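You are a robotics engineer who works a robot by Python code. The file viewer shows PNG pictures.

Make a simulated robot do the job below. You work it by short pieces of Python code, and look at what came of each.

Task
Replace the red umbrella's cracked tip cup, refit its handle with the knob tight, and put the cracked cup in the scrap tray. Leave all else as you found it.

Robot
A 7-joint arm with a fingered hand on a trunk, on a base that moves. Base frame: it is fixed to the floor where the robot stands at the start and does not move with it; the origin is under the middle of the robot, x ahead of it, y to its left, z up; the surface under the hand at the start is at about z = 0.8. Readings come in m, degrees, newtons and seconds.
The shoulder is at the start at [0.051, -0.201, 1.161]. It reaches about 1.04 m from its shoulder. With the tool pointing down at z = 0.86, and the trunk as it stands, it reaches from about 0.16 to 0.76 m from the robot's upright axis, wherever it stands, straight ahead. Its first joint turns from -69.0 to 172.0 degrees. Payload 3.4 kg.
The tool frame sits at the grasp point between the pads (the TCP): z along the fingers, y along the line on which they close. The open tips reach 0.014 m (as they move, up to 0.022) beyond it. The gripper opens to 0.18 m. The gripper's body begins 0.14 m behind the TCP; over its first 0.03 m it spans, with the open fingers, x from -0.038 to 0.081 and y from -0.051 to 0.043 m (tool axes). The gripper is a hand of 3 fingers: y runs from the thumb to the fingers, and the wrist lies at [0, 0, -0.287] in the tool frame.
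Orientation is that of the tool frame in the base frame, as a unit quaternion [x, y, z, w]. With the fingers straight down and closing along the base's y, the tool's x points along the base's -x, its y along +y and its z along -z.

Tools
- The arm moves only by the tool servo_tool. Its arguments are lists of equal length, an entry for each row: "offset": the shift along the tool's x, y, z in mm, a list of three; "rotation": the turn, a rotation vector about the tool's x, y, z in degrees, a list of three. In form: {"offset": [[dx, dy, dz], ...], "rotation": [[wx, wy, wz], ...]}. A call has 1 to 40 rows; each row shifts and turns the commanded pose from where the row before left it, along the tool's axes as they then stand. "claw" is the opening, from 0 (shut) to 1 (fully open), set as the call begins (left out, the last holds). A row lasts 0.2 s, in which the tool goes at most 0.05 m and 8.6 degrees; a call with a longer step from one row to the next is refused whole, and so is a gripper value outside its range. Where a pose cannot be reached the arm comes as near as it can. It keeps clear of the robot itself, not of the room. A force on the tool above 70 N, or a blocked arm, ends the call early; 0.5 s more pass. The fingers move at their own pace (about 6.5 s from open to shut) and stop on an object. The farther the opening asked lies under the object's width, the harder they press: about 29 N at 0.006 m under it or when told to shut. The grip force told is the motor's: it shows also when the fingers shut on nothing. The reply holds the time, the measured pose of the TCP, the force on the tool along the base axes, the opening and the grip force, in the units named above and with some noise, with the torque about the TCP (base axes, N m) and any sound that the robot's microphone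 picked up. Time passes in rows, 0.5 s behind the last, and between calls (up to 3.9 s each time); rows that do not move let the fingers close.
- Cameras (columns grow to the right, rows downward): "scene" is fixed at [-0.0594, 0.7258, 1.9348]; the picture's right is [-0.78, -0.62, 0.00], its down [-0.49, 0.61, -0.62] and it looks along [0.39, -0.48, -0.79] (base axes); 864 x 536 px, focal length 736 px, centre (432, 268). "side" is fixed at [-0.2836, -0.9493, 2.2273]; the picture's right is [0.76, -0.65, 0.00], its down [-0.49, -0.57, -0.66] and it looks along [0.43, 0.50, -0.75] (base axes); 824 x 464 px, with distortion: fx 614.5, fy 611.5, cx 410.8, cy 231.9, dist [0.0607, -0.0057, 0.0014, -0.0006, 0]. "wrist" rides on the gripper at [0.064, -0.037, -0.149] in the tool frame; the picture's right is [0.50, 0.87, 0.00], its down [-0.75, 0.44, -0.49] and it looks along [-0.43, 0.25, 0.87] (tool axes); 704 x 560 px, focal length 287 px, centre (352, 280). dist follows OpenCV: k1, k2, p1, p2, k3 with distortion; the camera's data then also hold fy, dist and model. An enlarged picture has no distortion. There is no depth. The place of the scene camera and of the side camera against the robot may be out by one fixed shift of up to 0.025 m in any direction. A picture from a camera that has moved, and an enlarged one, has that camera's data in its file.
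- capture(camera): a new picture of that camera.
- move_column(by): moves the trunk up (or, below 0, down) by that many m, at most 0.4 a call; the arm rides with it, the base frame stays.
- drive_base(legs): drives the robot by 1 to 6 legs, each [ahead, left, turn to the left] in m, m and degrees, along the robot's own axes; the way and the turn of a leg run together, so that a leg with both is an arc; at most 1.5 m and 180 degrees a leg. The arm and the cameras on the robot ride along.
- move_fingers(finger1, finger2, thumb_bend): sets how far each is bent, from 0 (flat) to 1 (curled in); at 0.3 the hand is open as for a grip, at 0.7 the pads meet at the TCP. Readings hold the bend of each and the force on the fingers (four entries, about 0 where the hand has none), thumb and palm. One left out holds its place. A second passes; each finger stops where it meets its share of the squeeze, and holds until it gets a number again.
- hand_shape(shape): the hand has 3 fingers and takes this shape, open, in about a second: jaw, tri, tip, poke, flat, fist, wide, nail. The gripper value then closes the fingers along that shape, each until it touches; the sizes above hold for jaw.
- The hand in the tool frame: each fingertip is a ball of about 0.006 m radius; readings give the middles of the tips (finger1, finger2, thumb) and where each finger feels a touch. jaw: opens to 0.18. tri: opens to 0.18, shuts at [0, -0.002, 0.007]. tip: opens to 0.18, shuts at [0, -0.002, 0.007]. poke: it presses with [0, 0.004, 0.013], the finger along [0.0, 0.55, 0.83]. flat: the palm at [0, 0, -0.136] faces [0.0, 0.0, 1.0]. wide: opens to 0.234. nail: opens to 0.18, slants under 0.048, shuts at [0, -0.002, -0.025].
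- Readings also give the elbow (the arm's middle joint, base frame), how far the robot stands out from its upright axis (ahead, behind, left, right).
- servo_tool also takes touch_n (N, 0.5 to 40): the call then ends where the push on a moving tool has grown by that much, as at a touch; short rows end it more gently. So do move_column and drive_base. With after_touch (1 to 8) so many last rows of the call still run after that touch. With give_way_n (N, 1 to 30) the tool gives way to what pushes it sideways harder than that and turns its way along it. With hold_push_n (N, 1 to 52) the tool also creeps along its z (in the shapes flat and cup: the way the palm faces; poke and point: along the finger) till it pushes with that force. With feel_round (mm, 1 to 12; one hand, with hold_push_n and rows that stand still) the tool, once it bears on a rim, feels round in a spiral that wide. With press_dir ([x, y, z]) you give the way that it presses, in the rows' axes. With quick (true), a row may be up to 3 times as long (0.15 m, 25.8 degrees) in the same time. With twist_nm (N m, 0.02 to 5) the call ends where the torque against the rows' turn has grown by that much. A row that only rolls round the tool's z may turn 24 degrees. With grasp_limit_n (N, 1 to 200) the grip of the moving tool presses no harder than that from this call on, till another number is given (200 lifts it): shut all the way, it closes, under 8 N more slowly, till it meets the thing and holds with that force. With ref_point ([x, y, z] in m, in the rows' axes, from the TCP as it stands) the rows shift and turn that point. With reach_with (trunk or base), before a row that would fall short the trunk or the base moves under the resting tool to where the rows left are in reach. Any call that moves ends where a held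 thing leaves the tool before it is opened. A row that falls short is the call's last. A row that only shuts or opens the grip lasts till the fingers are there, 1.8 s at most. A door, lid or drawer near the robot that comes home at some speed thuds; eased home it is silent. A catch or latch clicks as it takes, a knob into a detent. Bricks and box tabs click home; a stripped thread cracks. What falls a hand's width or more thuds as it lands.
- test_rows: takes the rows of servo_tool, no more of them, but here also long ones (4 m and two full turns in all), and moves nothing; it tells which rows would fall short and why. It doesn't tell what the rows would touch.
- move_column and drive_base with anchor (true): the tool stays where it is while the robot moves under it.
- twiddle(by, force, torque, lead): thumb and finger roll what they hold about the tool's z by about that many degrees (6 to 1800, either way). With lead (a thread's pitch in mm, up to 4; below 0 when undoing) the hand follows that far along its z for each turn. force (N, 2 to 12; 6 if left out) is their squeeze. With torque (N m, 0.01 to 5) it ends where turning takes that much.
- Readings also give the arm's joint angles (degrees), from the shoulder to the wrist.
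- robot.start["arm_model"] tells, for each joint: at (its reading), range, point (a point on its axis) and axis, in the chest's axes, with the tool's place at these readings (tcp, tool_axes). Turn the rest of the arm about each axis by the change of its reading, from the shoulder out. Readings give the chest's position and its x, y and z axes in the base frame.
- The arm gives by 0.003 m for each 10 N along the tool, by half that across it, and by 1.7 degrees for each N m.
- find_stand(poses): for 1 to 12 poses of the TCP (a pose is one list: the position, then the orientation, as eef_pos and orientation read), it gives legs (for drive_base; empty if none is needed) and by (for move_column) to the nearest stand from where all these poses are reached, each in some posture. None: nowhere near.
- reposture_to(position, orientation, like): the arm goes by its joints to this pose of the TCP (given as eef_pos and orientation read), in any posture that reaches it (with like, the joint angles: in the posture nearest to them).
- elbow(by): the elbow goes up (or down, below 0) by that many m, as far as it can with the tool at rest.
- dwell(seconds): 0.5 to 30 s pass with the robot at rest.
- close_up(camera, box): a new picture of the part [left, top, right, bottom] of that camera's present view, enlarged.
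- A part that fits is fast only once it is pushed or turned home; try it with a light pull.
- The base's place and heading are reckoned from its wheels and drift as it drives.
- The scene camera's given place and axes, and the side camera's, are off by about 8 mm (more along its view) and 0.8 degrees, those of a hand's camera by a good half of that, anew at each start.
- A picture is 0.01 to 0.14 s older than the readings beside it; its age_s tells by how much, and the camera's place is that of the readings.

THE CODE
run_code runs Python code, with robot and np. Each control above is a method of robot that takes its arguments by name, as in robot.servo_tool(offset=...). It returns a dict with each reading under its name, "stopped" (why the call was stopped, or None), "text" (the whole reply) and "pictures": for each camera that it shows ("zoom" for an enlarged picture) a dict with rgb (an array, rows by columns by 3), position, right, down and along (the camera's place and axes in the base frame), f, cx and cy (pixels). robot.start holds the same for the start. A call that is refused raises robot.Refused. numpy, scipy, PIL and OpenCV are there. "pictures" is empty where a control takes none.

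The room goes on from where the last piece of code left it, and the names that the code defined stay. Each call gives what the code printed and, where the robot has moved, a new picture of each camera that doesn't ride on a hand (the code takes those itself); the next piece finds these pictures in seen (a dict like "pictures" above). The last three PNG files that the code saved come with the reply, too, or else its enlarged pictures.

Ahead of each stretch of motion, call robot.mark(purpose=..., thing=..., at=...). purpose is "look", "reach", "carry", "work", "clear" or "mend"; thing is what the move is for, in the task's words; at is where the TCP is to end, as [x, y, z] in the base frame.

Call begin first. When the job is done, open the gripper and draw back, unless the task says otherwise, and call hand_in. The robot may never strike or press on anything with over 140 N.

Request:
begin()

```text
The code runs in /workdir/runs/start0.
time: 0.0
eef_pos: [0.4952, -0.1717, 1.1046]
orientation: [0.0, 1.0, 0.0, -0.001]
force: [0.3, -0.7, 0.8]
ft_torque: [0.01, 0.04, -0.01]
grip_width: 0.1797
grasp_force: 0.0
shape: jaw
bend: [0.3, 0.3, 0.3]
finger forces: [0.0, 0.0, 0.0, 0.0, 0.0, 0.0]
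fingertips: [[0.0839, 0.0477, 0.0069], [-0.0824, 0.0482, 0.0069], [0.0004, -0.0949, 0.0073]]
joint angles: [109.0, 44.2, -72.6, 95.1, -77.5, 115.3, 145.1]
elbow: [0.3392, -0.4456, 1.2383]
trunk travel left (down, up): [-0.268, 0.274]
robot x, y, heading: [-0.0021, 0.0004, -0.0]
stands out: [0.606, 0.256, 0.238, 0.534]
chest position: [0.0362, -0.0054, 1.1622]
chest axes: [[0.9943, 0.0005, -0.1063], [0.0, 1.0, 0.0042], [0.1063, -0.0042, 0.9943]]
at 0 s; pictures: scene, side
```

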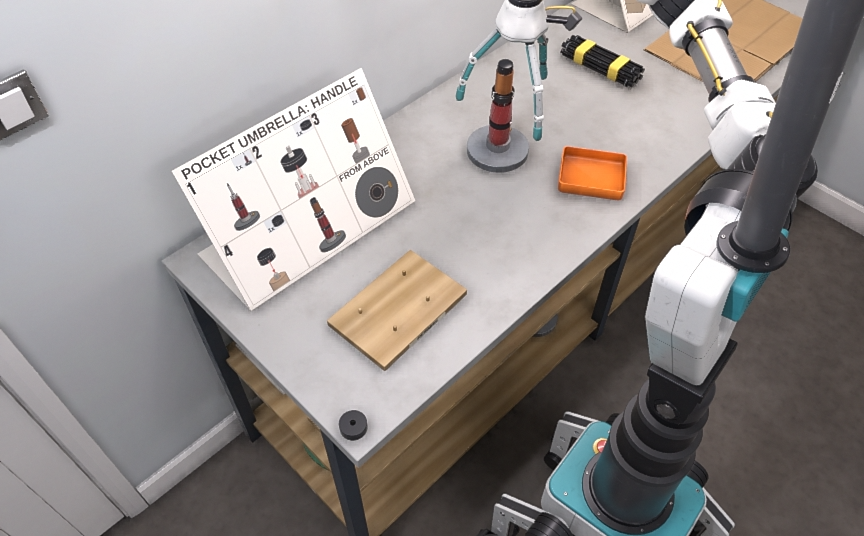

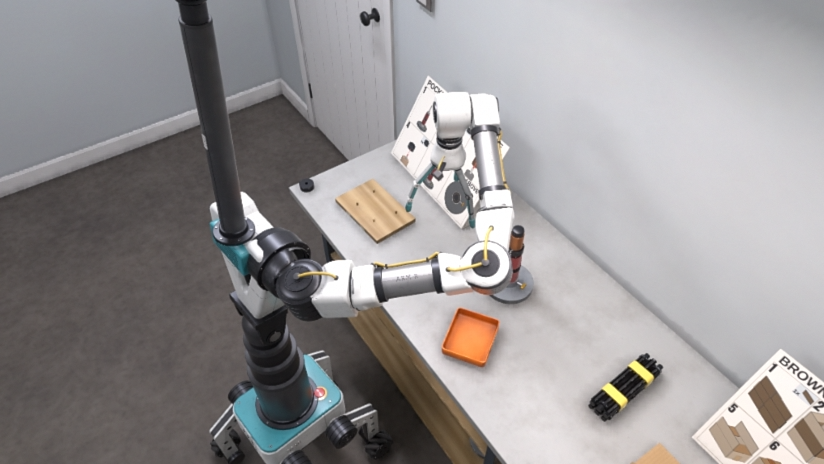

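```python
from PIL import Image
import json
def sv(r,name,key='zoom'):
    p=r['pictures'][key]; Image.fromarray(p['rgb']).save(name); return p
print(robot.start.keys())
print(robot.start['arm_model'])
p1=sv(robot.close_up(camera='scene',box=[165,60,425,315]),'a.png')
p2=sv(robot.close_up(camera='scene',box=[440,45,570,180]),'b.png')
r=robot.capture(camera='wrist'); print(r['text']); pw=sv(r,'c.png','wrist')
print({k:v for k,v in p1.items() if k!='rgb'},p1['rgb'].shape)
```

```text
dict_keys(['stopped', 'text', 'time', 'eef_pos', 'orientation', 'force', 'ft_torque', 'grip_width', 'grasp_force', 'shape', 'bend', 'finger forces', 'fingertips', 'joint angles', 'elbow', 'trunk travel left (down, up)', 'robot x, y, heading', 'stands out', 'chest position', 'chest axes', 'pictures', 'arm_model'])
{'at': [108.99, 44.2, -72.61, 95.11, -77.45, 115.27, 145.12], 'range': [[-66.0, 170.0], [-23.0, 147.0], [-147.0, 147.0], [2.0, 144.0], [-164.0, 164.0], [-115.0, 115.0], [-172.0, 172.0]], 'point': [[0.0157, -0.1211, 0.0008], [0.0157, -0.196, 0.0011], [0.0938, -0.2765, 0.0287], [0.2932, -0.442, 0.1089], [0.3695, -0.3776, 0.1719], [0.4285, -0.1597, 0.2804], [0.4345, -0.1601, 0.2257]], 'axis': [[-0.0005, -1.0, 0.0042], [0.3287, -0.0041, -0.9444], [0.6767, -0.6965, 0.2386], [-0.5106, -0.2105, 0.8337], [0.468, 0.7453, 0.4748], [-0.815, 0.5718, -0.0941], [0.1092, -0.008, -0.994]], 'slides': [False, False, False, False, False, False, False], 'tcp': [0.4598, -0.162, -0.0051], 'tool_axes': [[-0.994, -0.0001, -0.1092], [0.0008, 1.0, -0.008], [0.1092, -0.008, -0.994]]}
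taken
{'position': array([-0.0594,  0.7258,  1.9348]), 'right': array([-0.7808, -0.6248,  0.    ]), 'down': array([-0.4915,  0.6142, -0.6174]), 'along': array([ 0.3858, -0.4821, -0.7866]), 'f': 1547.7, 'cx': 720.0, 'cy': 437.2, 'age_s': 0.023} (536, 864, 3)
at 0 s; pictures: a.png, b.png, c.png
```

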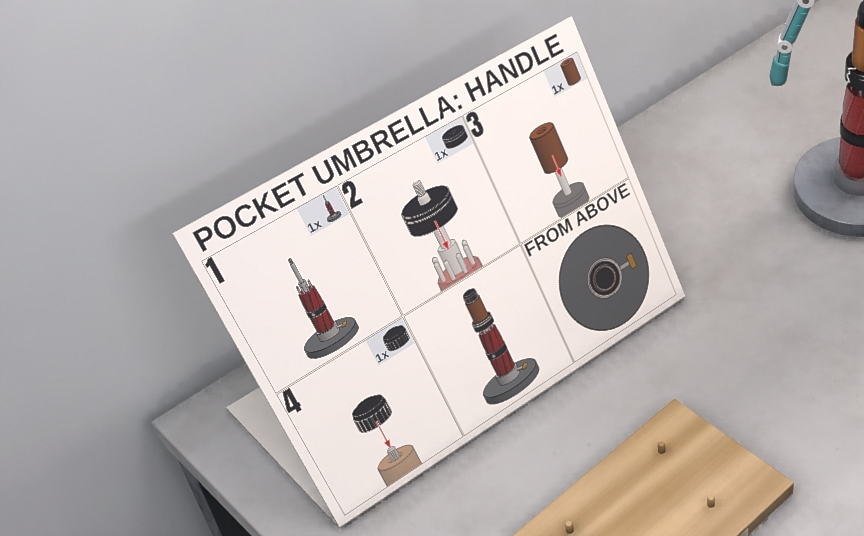

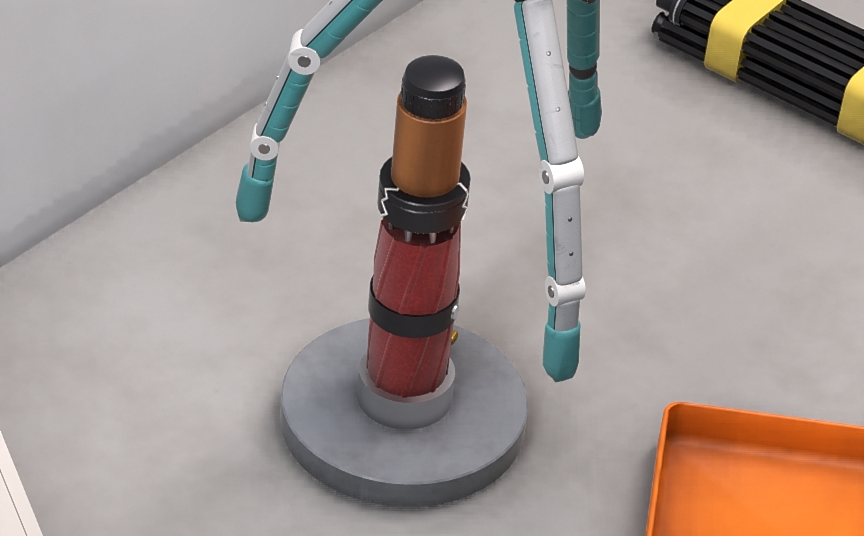

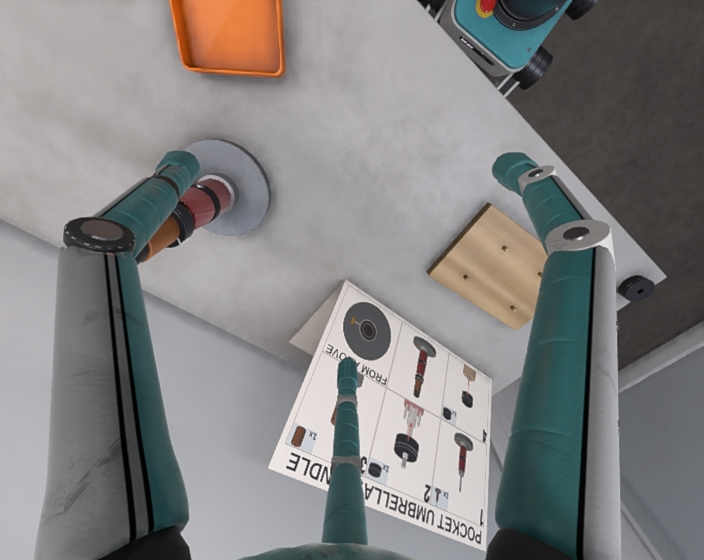

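```python
def zoom(cam,box,name):
    return sv(robot.close_up(camera=cam,box=box),name)
z1=zoom('scene',[250,105,330,205],'a.png')
z2=zoom('scene',[310,85,400,175],'b.png')
z3=zoom('scene',[220,205,310,300],'c.png')
```

```text
at 0 s; pictures: a.png, b.png, c.png
```

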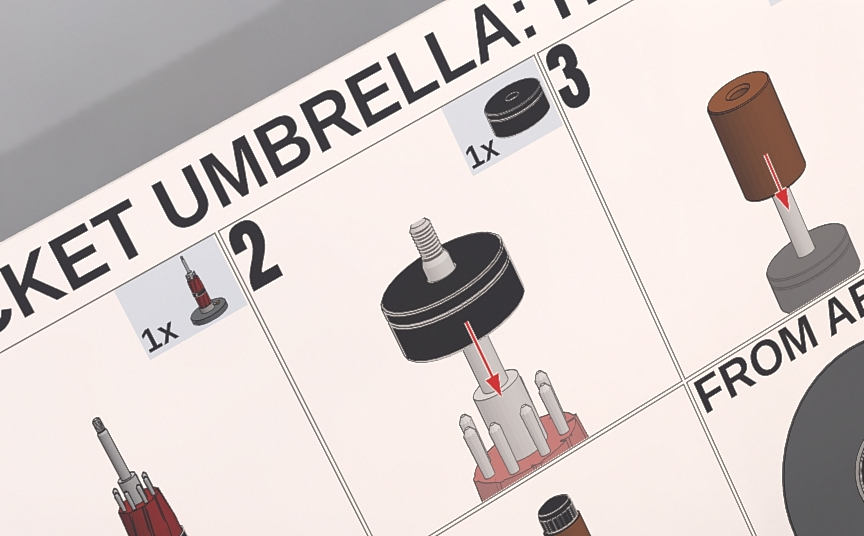

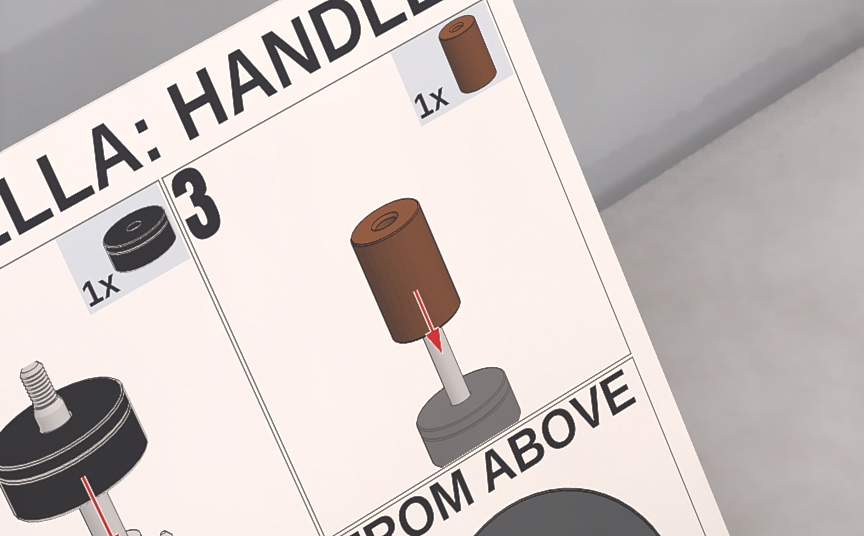

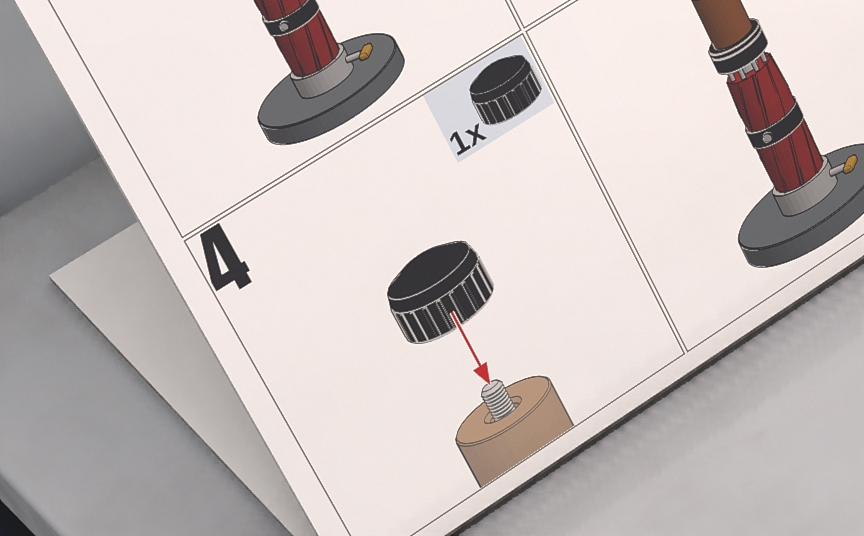

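```python
z4=zoom('scene',[320,395,390,455],'a.png')
z5=zoom('scene',[320,240,480,375],'b.png')
z6=zoom('side',[470,215,560,310],'c.png')
```

```text
at 0 s; pictures: a.png, b.png, c.png
```

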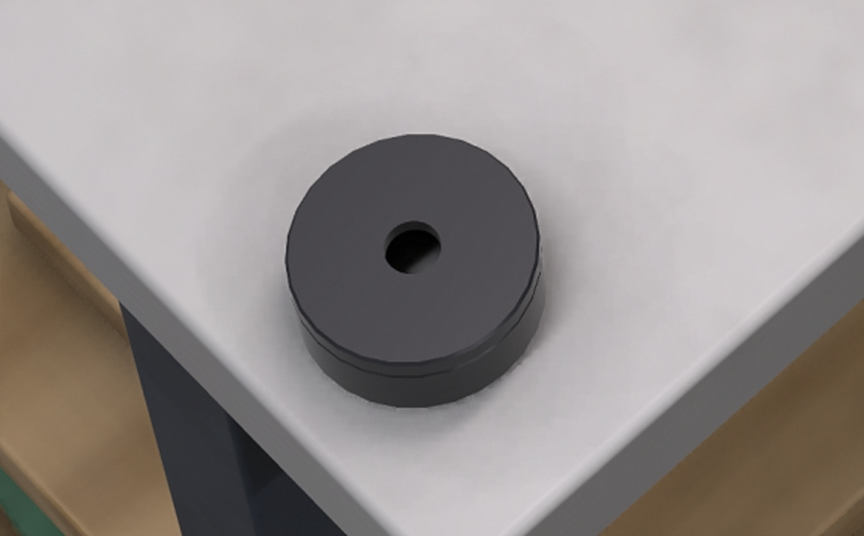

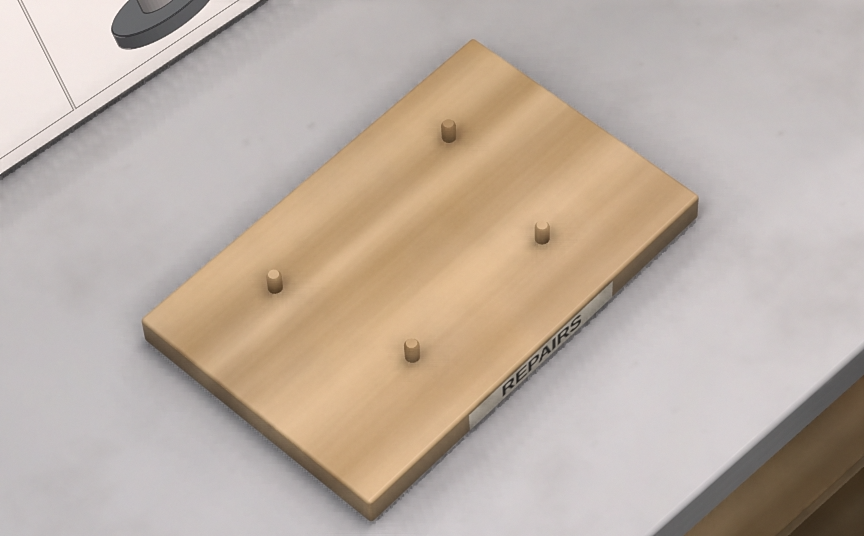

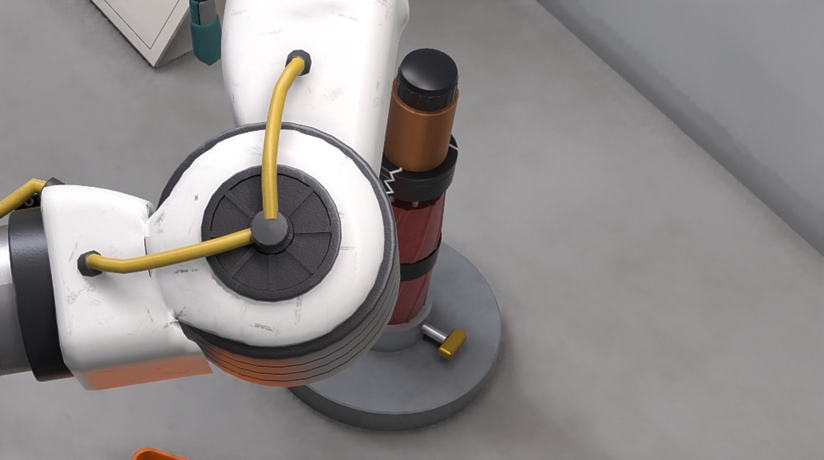

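```python
from scipy.spatial.transform import Rotation as Rot
import cv2
def ray(p,u,v):
    d=np.array(p['along'])+np.array(p['right'])*(u-p['cx'])/p['f']+np.array(p['down'])*(v-p['cy'])/p.get('fy',p['f'])
    return np.array(p['position']),d/np.linalg.norm(d)
def proj(p,X):
    d=np.array(X)-np.array(p['position']); z=d@np.array(p['along'])
    return np.stack([p['cx']+p['f']*(d@np.array(p['right']))/z,p['cy']+p.get('fy',p['f'])*(d@np.array(p['down']))/z],-1)
def onz(p,u,v,z):
    o,d=ray(p,u,v); return o+d*(z-o[2])/d[2]
def tri(rs):
    A=np.zeros((3,3));b=np.zeros(3)
    for o,d in rs:
        M=np.eye(3)-np.outer(d,d);A+=M;b+=M@o
    X=np.linalg.solve(A,b)
    return X,[np.linalg.norm(np.cross(X-o,d)) for o,d in rs]
np.set_printoptions(precision=4,suppress=True)
u1=zoom('scene',[470,50,540,125],'a.png')
u2=zoom('side',[490,215,545,275],'b.png')
u3=zoom('wrist',[120,130,280,280],'c.png')
for p in (u1,u2,u3): print({k:v for k,v in p.items() if k!='rgb'},p['rgb'].shape)
```

```text
{'position': array([-0.0594,  0.7258,  1.9348]), 'right': array([-0.7808, -0.6248,  0.    ]), 'down': array([-0.4915,  0.6142, -0.6174]), 'along': array([ 0.3858, -0.4821, -0.7866]), 'f': 5262.3, 'cx': -89.7, 'cy': 1558.0, 'age_s': 0.023} (536, 864, 3)
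{'position': array([-0.2836, -0.9493,  2.2273]), 'right': array([ 0.7601, -0.6499,  0.    ]), 'down': array([-0.4877, -0.5703, -0.661 ]), 'along': array([ 0.4295,  0.5024, -0.7504]), 'f': 4696.9, 'cx': -401.7, 'cy': 129.6, 'age_s': 0.029} (460, 824, 3)
{'position': array([ 0.4316, -0.2081,  1.2523]), 'right': array([-0.5   ,  0.8661,  0.0007]), 'down': array([0.7538, 0.4348, 0.4926]), 'along': array([ 0.4264,  0.2469, -0.8702]), 'f': 1072.1, 'cx': 919.5, 'cy': 560.0, 'age_s': 0.029} (560, 704, 3)
at 0 s; pictures: a.png, b.png, c.png
```

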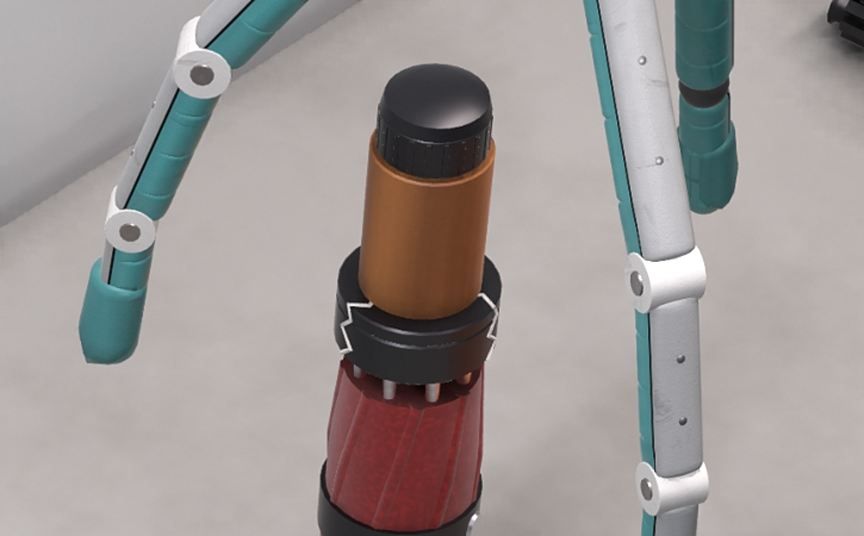

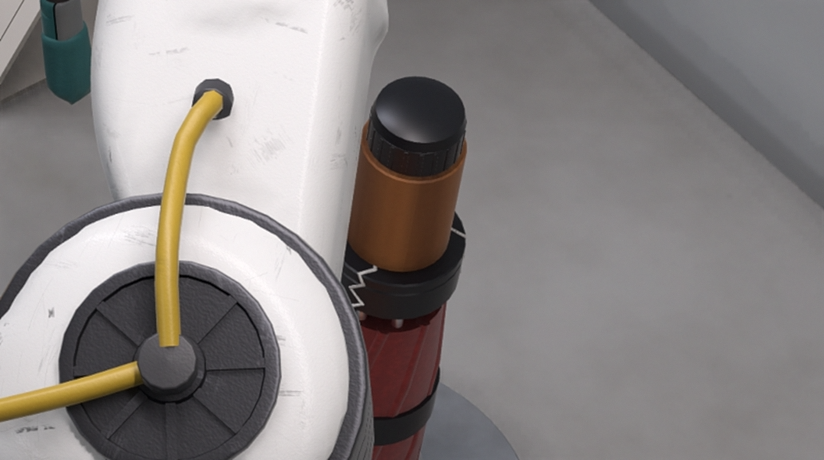

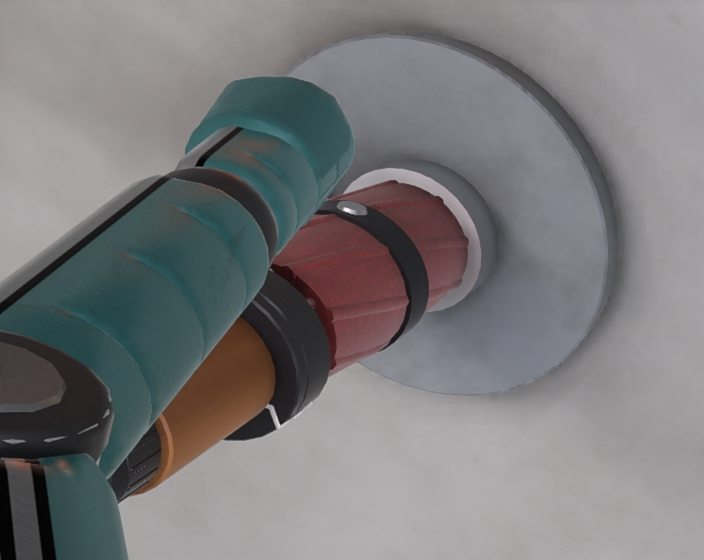

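```python
X,e=tri([ray(u1,437,100),ray(u2,419,111)]);print('knob top',X,e)
print('stand top centre scene/wrist',tri([ray(p2,404,402),ray(u3,435,215)]))
s=robot.start
Rt=Rot.from_quat(s['orientation']).as_matrix();P=np.array(s['eef_pos'])
tips=[P+Rt@np.array(t) for t in s['fingertips']]
for t in tips: print(t,proj(u1,t),proj(p2,t),proj(u2,t),proj(pw,t))
sc=s['pictures']['scene'];sd=s['pictures']['side']
print({k:v for k,v in sd.items() if k!='rgb'})
v1=zoom('side',[285,165,335,205],'a.png')
v2=zoom('side',[325,170,425,250],'b.png')
v3=zoom('wrist',[590,250,680,320],'c.png')
```

```text
knob top [ 0.6036 -0.3282  1.0337] [np.float64(0.010749116236175865), np.float64(0.010749116236176061)]
stand top centre scene/wrist (array([ 0.6051, -0.3339,  0.8008]), [np.float64(0.006036394203582768), np.float64(0.006036394203582802)])
[ 0.4113 -0.124   1.0979] [598.584  561.7777] [524.58   331.9432] [-426.317   -60.0384] [514.5056 172.5245]
[ 0.5776 -0.1235  1.0975] [ 43.6167 285.1065] [216.2649 178.2369] [ -62.4948 -285.2129] [352.2251 373.0791]
[ 0.4948 -0.2666  1.0973] [640.0151 136.9163] [547.5973  95.909 ] [53.9429 61.7515] [191.4878 174.4589]
{'position': array([-0.2836, -0.9493,  2.2273]), 'right': array([ 0.7601, -0.6499,  0.    ]), 'down': array([-0.4877, -0.5703, -0.661 ]), 'along': array([ 0.4295,  0.5024, -0.7504]), 'f': 614.5, 'cx': 410.8, 'cy': 231.9, 'fy': 611.5, 'dist': array([ 0.0607, -0.0057,  0.0014, -0.0006,  0.    ]), 'model': 'radial', 'age_s': 0.029}
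at 0 s; pictures: a.png, b.png, c.png
```

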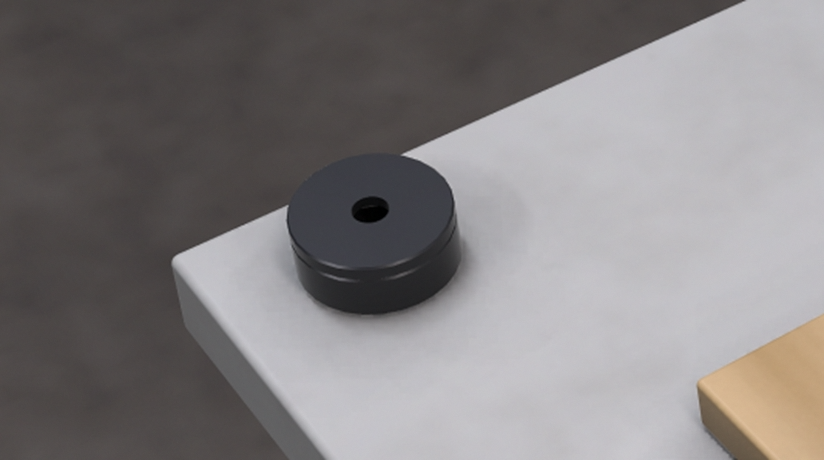

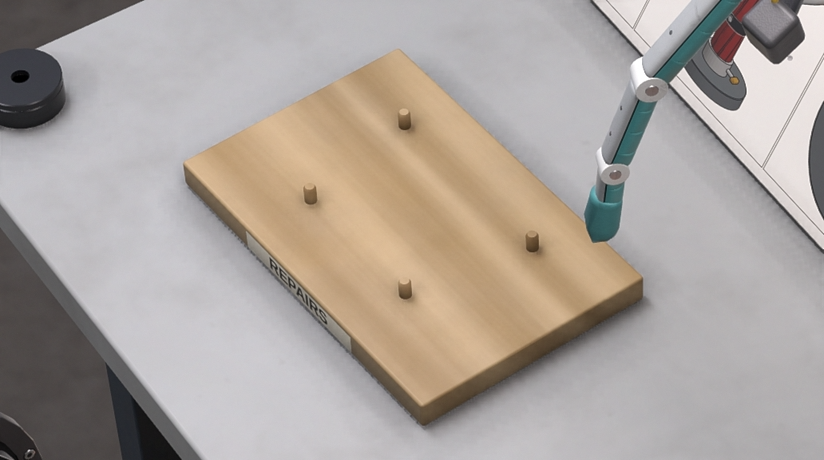

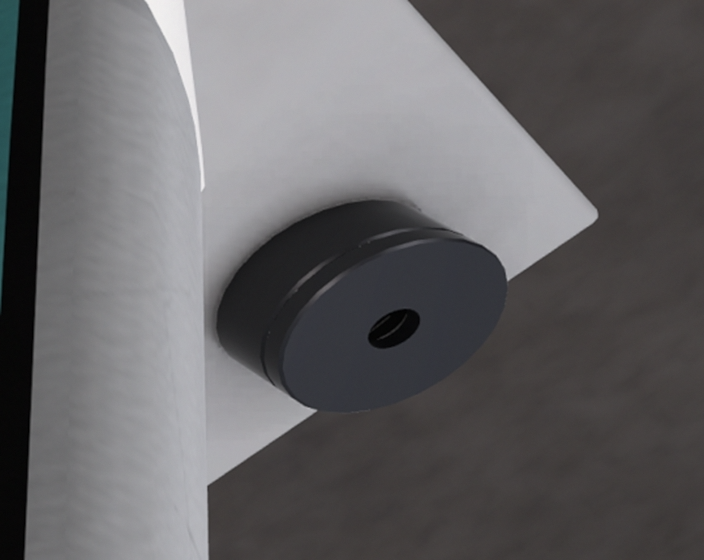

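```python
w1=zoom('wrist',[415,190,560,340],'a.png')
f1=zoom('side',[395,170,490,240],'b.png')
f2=zoom('scene',[445,50,565,150],'c.png')
for t in tips: print(proj(f1,t),proj(f2,t))
```

```text
[183.8443 244.2966] [556.9097 421.338 ]
[495.0324  51.698 ] [140.6869 213.8359]
[594.6251 348.4671] [587.9829 102.694 ]
at 0 s; pictures: a.png, b.png, c.png
```

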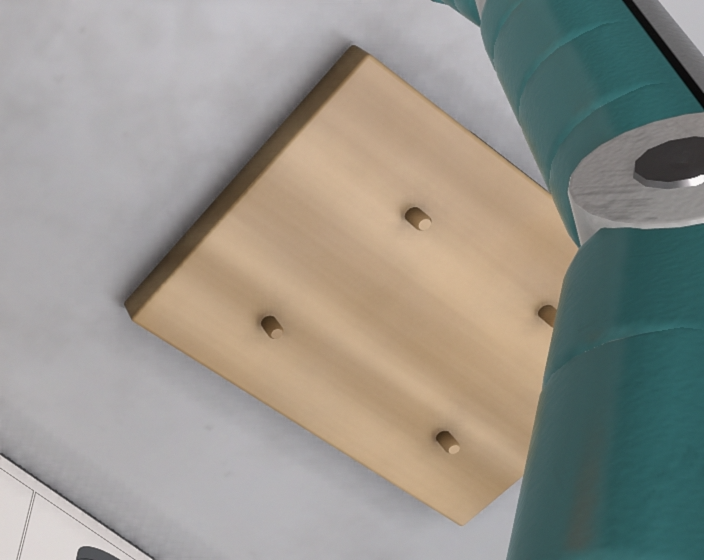

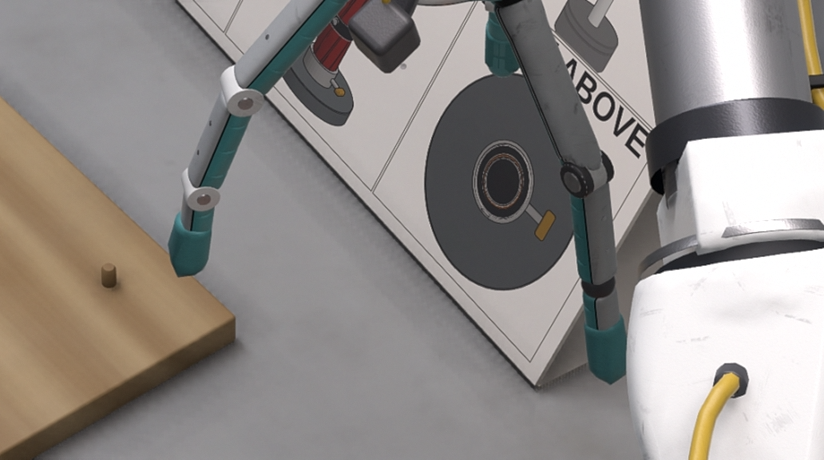

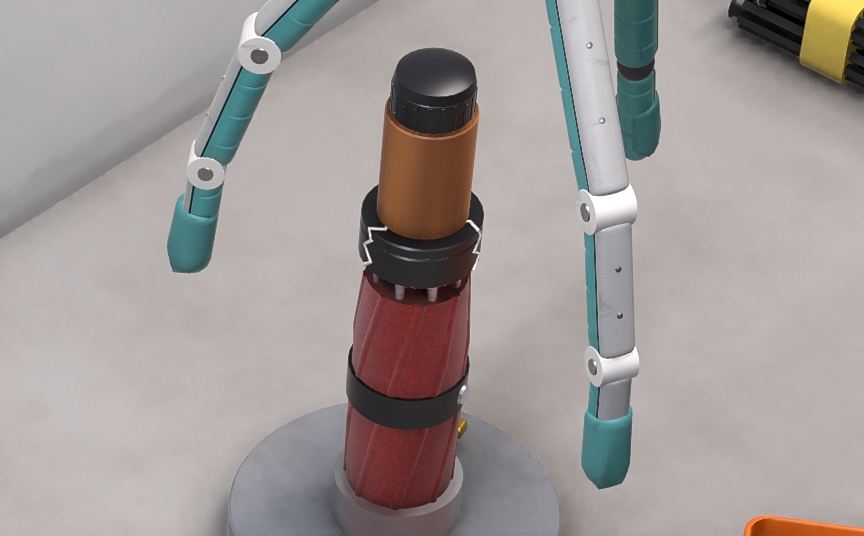

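```python
t1=zoom('wrist',[160,0,300,100],'a.png')
t2=zoom('side',[430,300,510,375],'b.png')
t3=zoom('scene',[545,135,640,210],'c.png')
```

```text
at 0 s; pictures: a.png, b.png, c.png
```

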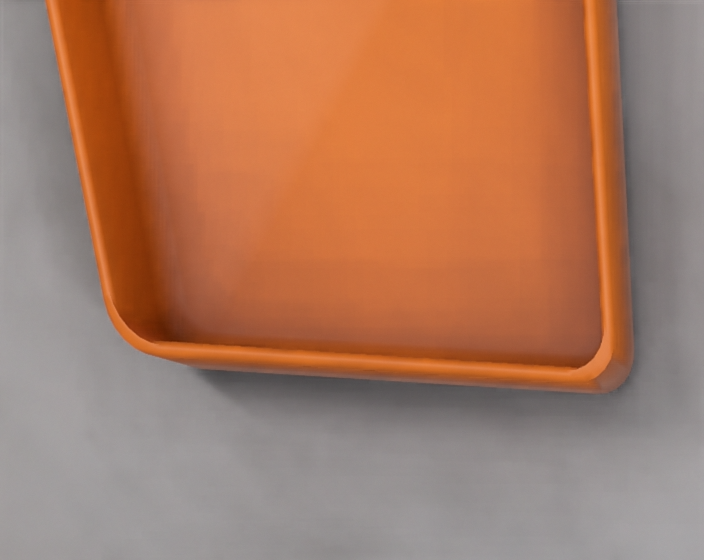

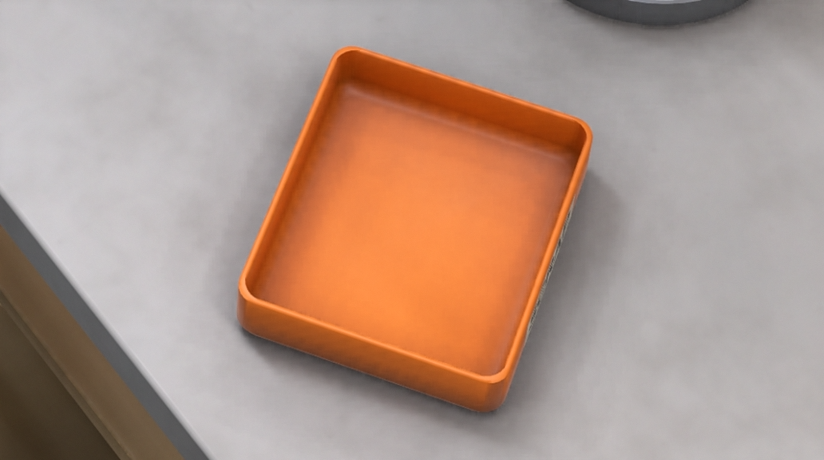

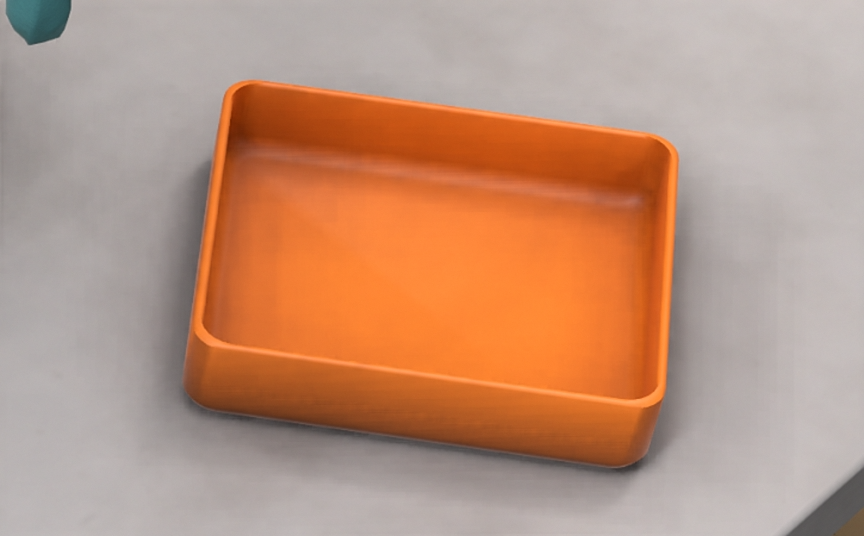

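```python
from scipy.optimize import least_squares
OBS=[]  # cam, pic, u, v, name or xyz, sigma(px of pic)
def ob(cam,p,d,sig=1.5):
    q={k:v for k,v in p.items() if k!='rgb'}
    for n,(u,v) in d.items(): OBS.append((cam,q,u,v,n,sig))
KN={'t0':tips[0],'t1':tips[1],'t2':tips[2]}
ob('scene',z5,dict(A=(448,124),B=(542,226),C=(412,343),D=(274,274),cA=(473,40),cB=(698,198),cC=(371,503),cD=(143,321)))
ob('side',v2,dict(A=(532,235),B=(405,283),C=(310,188),D=(404,113),cA=(643,278),cB=(422,406),cC=(184,163),cD=(398,49)))
ob('wrist',w1,dict(A=(276,332),B=(424,224),D=(453,449),cA=(133,319),cB=(369,54),cD=(462,525)))
ob('scene',z4,dict(cup=(413,247)),2);ob('side',v1,dict(cup=(370,209),tc=(173,260)),2);ob('wrist',v3,dict(cup=(394,328),tc=(598,214)),2)
ob('scene',u1,dict(knob=(437,100)),3);ob('side',u2,dict(knob=(419,111)),3)
ob('scene',t3,dict(T1=(233,86),T2=(203,339),T3=(655,398),T4=(671,141)),4)
ob('side',t2,dict(T1=(586,124),T2=(343,50),T3=(245,294),T4=(500,378)),4)
ob('wrist',t1,dict(T1=(122,336),T2=(599,368)),5)
ob('scene',f2,dict(t0=(605,470),t1=(189,256),t2=(639,143)),4)
ob('side',f1,dict(t0=(188,261),t1=(502,61),t2=(607,367)),4)
CAL={c:np.zeros(6) for c in ('scene','side','wrist')}
def fix(p,cam,x=None):
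    x=CAL[cam] if x is None else x
    M=np.stack([p['right'],p['down'],p['along']],1)
    M2=M@Rot.from_rotvec(x[3:]).as_matrix()
    q=dict(p);q['position']=np.array(p['position'])+M@x[:3];q['right'],q['down'],q['along']=M2.T
    return q
def BA(verbose=True):
    names=sorted({o[4] for o in OBS if o[4] not in KN})
    X0=[tri([ray(fix(o[1],o[0]),o[2],o[3]) for o in OBS if o[4]==n])[0] for n in names]
    cams=['scene','side','wrist']
    def res(x):
        pts=dict(KN);pts.update({n:x[18+3*i:21+3*i] for i,n in enumerate(names)})
        r=[]
        for c,p,u,v,n,sg in OBS:
            i=cams.index(c); r+=list((proj(fix(p,c,x[6*i:6*i+6]),pts[n])-[u,v])/sg)
        for i,(a,b) in enumerate([(.015,.7),(.015,.7),(.003,.35)]):
            r+=list(x[6*i:6*i+3]/a)+list(x[6*i+3:6*i+6]/np.radians(b))
        for g in (['A','B','C','D'],['cA','cB','cC','cD'],['T1','T2','T3','T4']):
            z=np.array([pts[n][2] for n in g]); r+=list((z-z.mean())/.0004)
        return np.array(r)
    so=least_squares(res,np.concatenate([CAL[c] for c in cams]+X0),x_scale=.01)
    for i,c in enumerate(cams): CAL[c]=so.x[6*i:6*i+6]
    cov=np.linalg.inv(so.jac.T@so.jac); sdv=np.sqrt(np.diag(cov))
    PT={n:so.x[18+3*i:21+3*i] for i,n in enumerate(names)}
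    if verbose:
        for c in cams: print(c,CAL[c][:3],np.degrees(CAL[c][3:]))
        for i,n in enumerate(names): print(n,PT[n],sdv[18+3*i:21+3*i])
        print('cost',so.cost,[(o[0],o[4],so.fun[2*i:2*i+2].round(1)) for i,o in enumerate(OBS) if np.abs(so.fun[2*i:2*i+2]).max()>1.5])
    return PT
PT=BA()
zoom('side',[480,325,505,355],'a.png');
```

```text
scene [-0.0106 -0.0135 -0.0019] [ 0.0051 -0.2062 -0.1957]
side [-0.0066 -0.0151  0.0215] [-0.3043  0.1647  0.2858]
wrist [ 0.001   0.0024 -0.0006] [-0.3389  0.4359 -0.1733]
A [0.5408 0.0861 0.8321] [0.0018 0.0019 0.0023]
B [0.4676 0.1045 0.8321] [0.0018 0.002  0.0023]
C [0.472  0.1929 0.8321] [0.002  0.0023 0.0023]
D [0.5468 0.2042 0.8322] [0.0021 0.0024 0.0023]
T1 [ 0.4888 -0.3994  0.8342] [0.0019 0.002  0.0025]
T2 [ 0.4373 -0.3012  0.8342] [0.0017 0.0017 0.0025]
T3 [ 0.3207 -0.3635  0.8342] [0.002  0.0021 0.0025]
T4 [ 0.3721 -0.4618  0.8343] [0.0021 0.0024 0.0025]
cA [0.5717 0.0314 0.8208] [0.0018 0.0017 0.0024]
cB [0.4254 0.0385 0.8207] [0.0016 0.0018 0.0023]
cC [0.4365 0.2629 0.8207] [0.0022 0.0027 0.0024]
cD [0.5826 0.2562 0.8207] [0.0024 0.0027 0.0024]
cup [0.4061 0.3775 0.8225] [0.0025 0.0032 0.0028]
knob [ 0.612  -0.3205  1.0413] [0.0015 0.0015 0.0016]
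tc [0.3619 0.4168 0.8021] [0.0027 0.0037 0.0032]
cost 8.346178267488765 []
at 0 s; pictures: a.png
```

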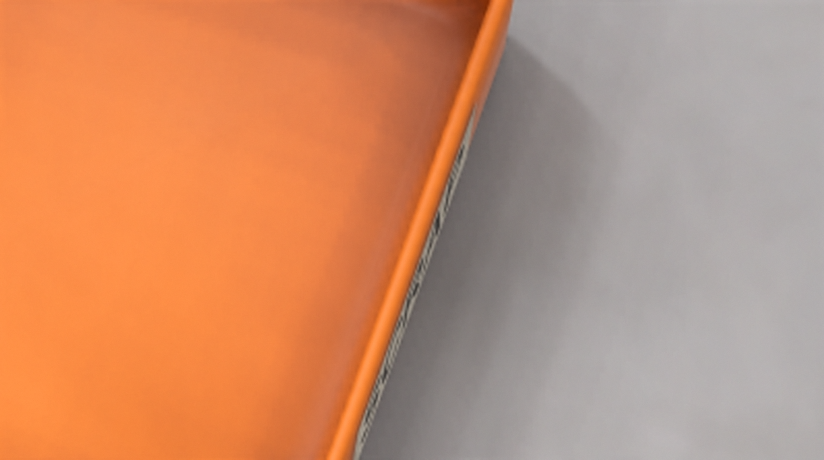

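```python
def overlay(p,cam,circs,name,pts=(),scale=1):
    q=fix(p,cam);im=np.ascontiguousarray(p['rgb'].copy())
    if scale!=1: im=cv2.resize(im,None,fx=scale,fy=scale,interpolation=cv2.INTER_CUBIC)
    for (x,y,z,r) in circs:
        a=np.linspace(0,2*np.pi,48,endpoint=False)
        uv=proj(q,np.stack([x+r*np.cos(a),y+r*np.sin(a),z+0*a],1))*scale
        for u,v in uv: cv2.circle(im,(int(round(u)),int(round(v))),1,(0,255,0),-1)
    for X in pts:
        u,v=proj(q,X)*scale; cv2.drawMarker(im,(int(round(u)),int(round(v))),(255,0,255),cv2.MARKER_CROSS,10,1)
    Image.fromarray(im).save(name)
ax=PT['knob'][:2]
def zat(p,cam,u,v,xy):
    o,d=ray(fix(p,cam),u,v); t=(np.array(xy)-o[:2])@d[:2]/(d[:2]@d[:2]); X=o+t*d
    return X[2],np.linalg.norm(X[:2]-xy)
for n,uv in dict(kl=(379,110),kr=(493,112),kbl=(376,140),kbr=(491,143),htl=(370,143),htr=(496,148),hbl=(358,278),hbr=(484,283),ctl=(336,280),ctr=(502,288),cbl=(334,330),cbr=(498,337)).items(): print(n,zat(u1,'scene',*uv,ax))
C=[(*ax,1.039,.015),(*ax,1.024,.0168),(*ax,.974,.0168),(*ax,.974,.0228),(*ax,.954,.0228),(*ax,.82,.065),(*ax,.802,.065)]
overlay(u1,'scene',C,'a.png');overlay(u3,'wrist',C,'b.png')
c=PT['cup'];overlay(z4,'scene',[(*c,.0228),(*c,.005),(c[0],c[1],c[2]-.02,.0228)],'c.png')
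```

```text
kl (np.float64(1.0366625873078912), np.float64(0.01578305914973141))
kr (np.float64(1.0387453225434768), np.float64(0.015901862782785523))
kbl (np.float64(1.0265334182516868), np.float64(0.015924604819899837))
kbr (np.float64(1.0283472653472712), np.float64(0.01623893215021066))
htl (np.float64(1.0254064522267834), np.float64(0.017534481555763363))
htr (np.float64(1.0268201766424787), np.float64(0.01777527242459307))
hbl (np.float64(0.9784049830135644), np.float64(0.017801126999160338))
hbr (np.float64(0.9799827166138895), np.float64(0.01838868691374426))
ctl (np.float64(0.977277941614166), np.float64(0.02407280896868799))
ctr (np.float64(0.9788316145606568), np.float64(0.023674486351035254))
cbl (np.float64(0.9592897180255369), np.float64(0.023524714099277474))
cbr (np.float64(0.9612487075385288), np.float64(0.024055346934256264))
at 0 s; pictures: a.png, b.png, c.png
```

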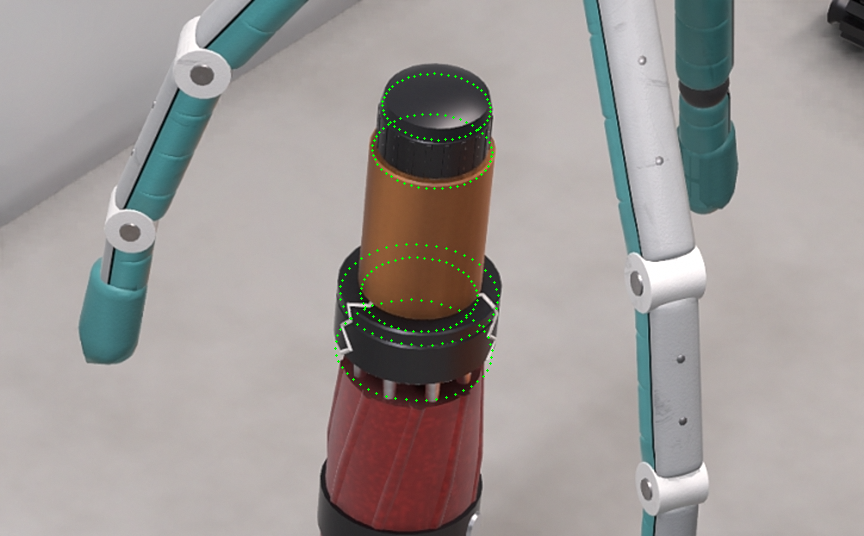

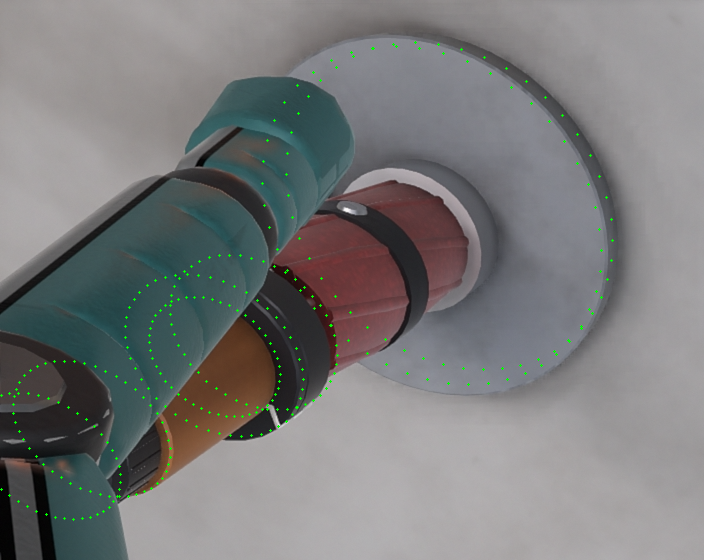

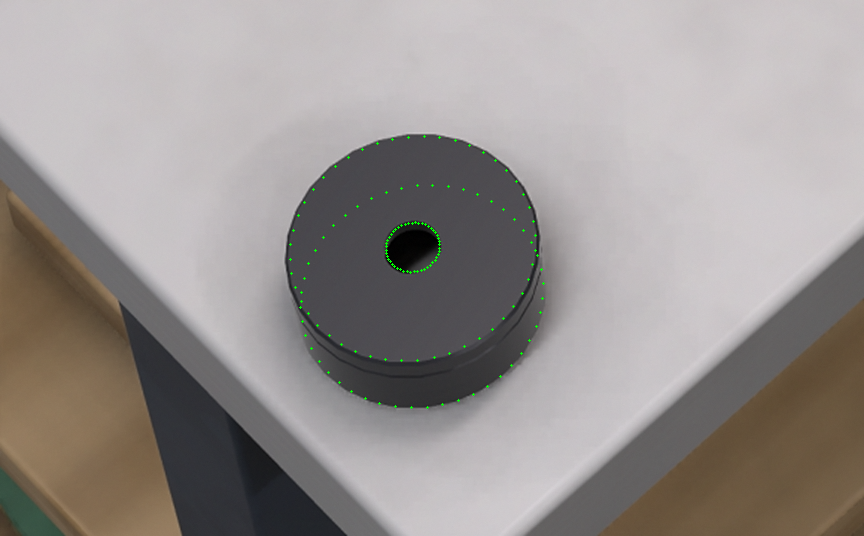

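```python
S=dict(robot.start)
R0=np.diag([-1.,1,-1])
def RY(y): return Rot.from_euler('z',y,degrees=True).as_matrix()@R0
def cur(): return np.array(S['eef_pos']),Rot.from_quat(S['orientation']).as_matrix()
def yaw_of(R): return Rot.from_matrix(R@R0.T).as_euler('zyx',degrees=True)
def rows_from(poses,start=None):
    p,R=cur() if start is None else start; off=[];rot=[]
    for p2_,R2 in poses:
        off.append((R.T@(np.array(p2_)-p)*1000).tolist());rot.append(Rot.from_matrix(R.T@R2).as_rotvec(degrees=True).tolist());p,R=np.array(p2_),R2
    return dict(offset=off,rotation=rot)
def quat(y): return Rot.from_matrix(RY(y)).as_quat().tolist()
for y in (0,-30,30,60):
    ps=[([*ax,1.10],RY(y)),([*ax,1.04],RY(y)),([*ax,1.10],RY(y)),([.56,-.17,1.08],RY(y)),([.56,-.17,.82],RY(y)),([.56,-.17,1.08],RY(y)),([*ax,1.08],RY(y)),([*ax,.98],RY(y)),([*ax,1.08],RY(y)),([.405,-.381,.85],RY(y)),([.405,-.381,.92],RY(y)),([.45,0,.92],RY(y)),([.406,.3775,.9],RY(y)),([.406,.3775,.82],RY(y))]
    print(y,robot.test_rows(**rows_from(ps))['text'])
print(robot.find_stand(poses=[[*ax,1.10]+quat(0),[.406,.3775,.82]+quat(0),[.405,-.381,.85]+quat(0)]))
```

```text
0 would fall short: row 13, 14 (row 13: joint 2, 7 at its end (1 is at the shoulder); short by 0.043 m and 0.0 degrees; no clear posture reaches the last pose from here; it does with the base 0.071 m ahead and 0.071 to the left; it does with the tool turned by [11.0, 11.0, 0.0] degrees about the base axes; with reach_with the robot looks for a place from which the rows are in reach)
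fingertips at the last pose, as now bent (base frame): [[0.323, 0.427, 0.813], [0.489, 0.427, 0.813], [0.406, 0.283, 0.813]]
-30 would fall short: row 12, 13, 14 (row 12: joint 3, 7 at its end (1 is at the shoulder); short by 0.107 m and 1.0 degrees; no clear posture reaches the last pose from here; it does with the base 0.071 m ahead and 0.071 to the left; it does with the tool turned by [7.0, 13.0, 0.0] degrees about the base axes; with reach_with the robot looks for a place from which the rows are in reach)
fingertips at the last pose, as now bent (base frame): [[0.358, 0.462, 0.813], [0.502, 0.379, 0.813], [0.358, 0.296, 0.813]]
30 would fall short: row 13, 14 (row 13: joint 2 at its end (1 is at the shoulder); short by 0.042 m and 0.0 degrees; no clear posture reaches the last pose from here; it does with the base 0.071 m ahead and 0.071 to the left; it does with the tool turned by [13.0, 8.0, 0.0] degrees about the base axes; with reach_with the robot looks for a place from which the rows are in reach)
fingertips at the last pose, as now bent (base frame): [[0.31, 0.379, 0.813], [0.454, 0.462, 0.813], [0.454, 0.296, 0.813]]
60 would fall short: row 13, 14 (row 13: joint 2 at its end (1 is at the shoulder); short by 0.043 m and 0.0 degrees; no clear posture reaches the last pose from here; it does with the base 0.071 m ahead and 0.071 to the left; it does with the tool turned by [7.0, 13.0, 0.0] degrees about the base axes; with reach_with the robot looks for a place from which the rows are in reach)
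fingertips at the last pose, as now bent (base frame): [[0.323, 0.331, 0.813], [0.406, 0.475, 0.813], [0.489, 0.331, 0.813]]
{'stopped': None, 'text': 'legs: [[0.075, 0.075, 0.0]]\nby: 0.0', 'legs': [[0.075, 0.075, 0.0]], 'by': 0.0, 'pictures': {}}
at 0 s; pictures: scene, side
```

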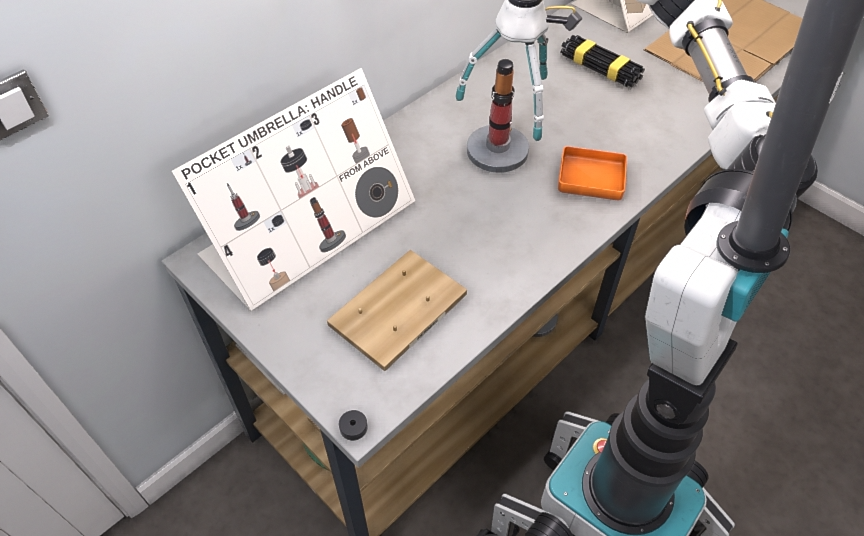

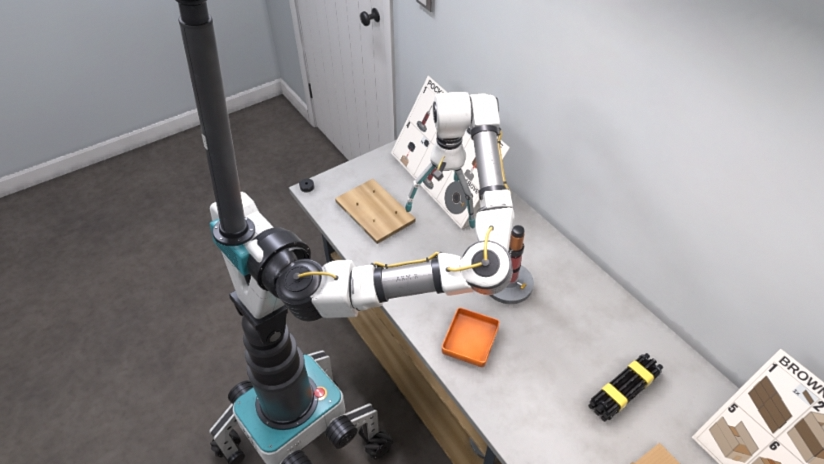

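```python
q=fix(sc,'scene')
for n,uv,z in [('corner',(356,462),.802),('edge',(640,213),.802),('edge2',(710,152),.802),('back',(163,260),.802),('legfoot',(597,338),0),('cardL',(250,309),.802),('cardR',(414,201),.802),('wheelF',(568,413),.12),('wheelF2',(500,494),.12),('bundle',(602,60),.82)]: print(n,onz(q,*uv,z))
for sh in ([0,.12],[0,.16],[.03,.12]):
  for y in (30,60,90):
    ps=[([*ax,1.12],RY(y)),([*ax,1.04],RY(y)),([*ax,1.10],RY(y)),([.53,-.17,1.08],RY(y)),([.53,-.17,.82],RY(y)),([.53,-.17,1.08],RY(y)),([*ax,1.08],RY(y)),([*ax,.98],RY(y)),([*ax,1.08],RY(y)),([.405,-.381,.85],RY(y)),([.405,-.381,.92],RY(y)),([.45,0,.92],RY(y)),([.406,.3775,.9],RY(y)),([.406,.3775,.82],RY(y))]
    ps=[(np.array(p)-[*sh,0],R) for p,R in ps]
    print(sh,y,robot.test_rows(**rows_from(ps))['text'].split('\n')[0])
```

```text
corner [0.3626 0.4196 0.802 ]
edge [ 0.2724 -0.3599  0.802 ]
edge2 [ 0.2413 -0.6233  0.802 ]
back [0.9488 0.3485 0.802 ]
legfoot [ 0.3399 -0.569   0.    ]
cardL [0.7253 0.3207 0.802 ]
cardR [ 0.663  -0.0889  0.802 ]
wheelF [ 0.2515 -0.2302  0.12  ]
wheelF2 [0.2635 0.0706 0.12  ]
bundle [ 0.5953 -0.7406  0.82  ]
[0, 0.12] 30 every row is in reach
[0, 0.12] 60 every row is in reach
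[0, 0.12] 90 every row is in reach
[0, 0.16] 30 every row is in reach
[0, 0.16] 60 every row is in reach
[0, 0.16] 90 every row is in reach
[0.03, 0.12] 30 every row is in reach
[0.03, 0.12] 60 every row is in reach
[0.03, 0.12] 90 every row is in reach
at 0 s; pictures: scene, side
```

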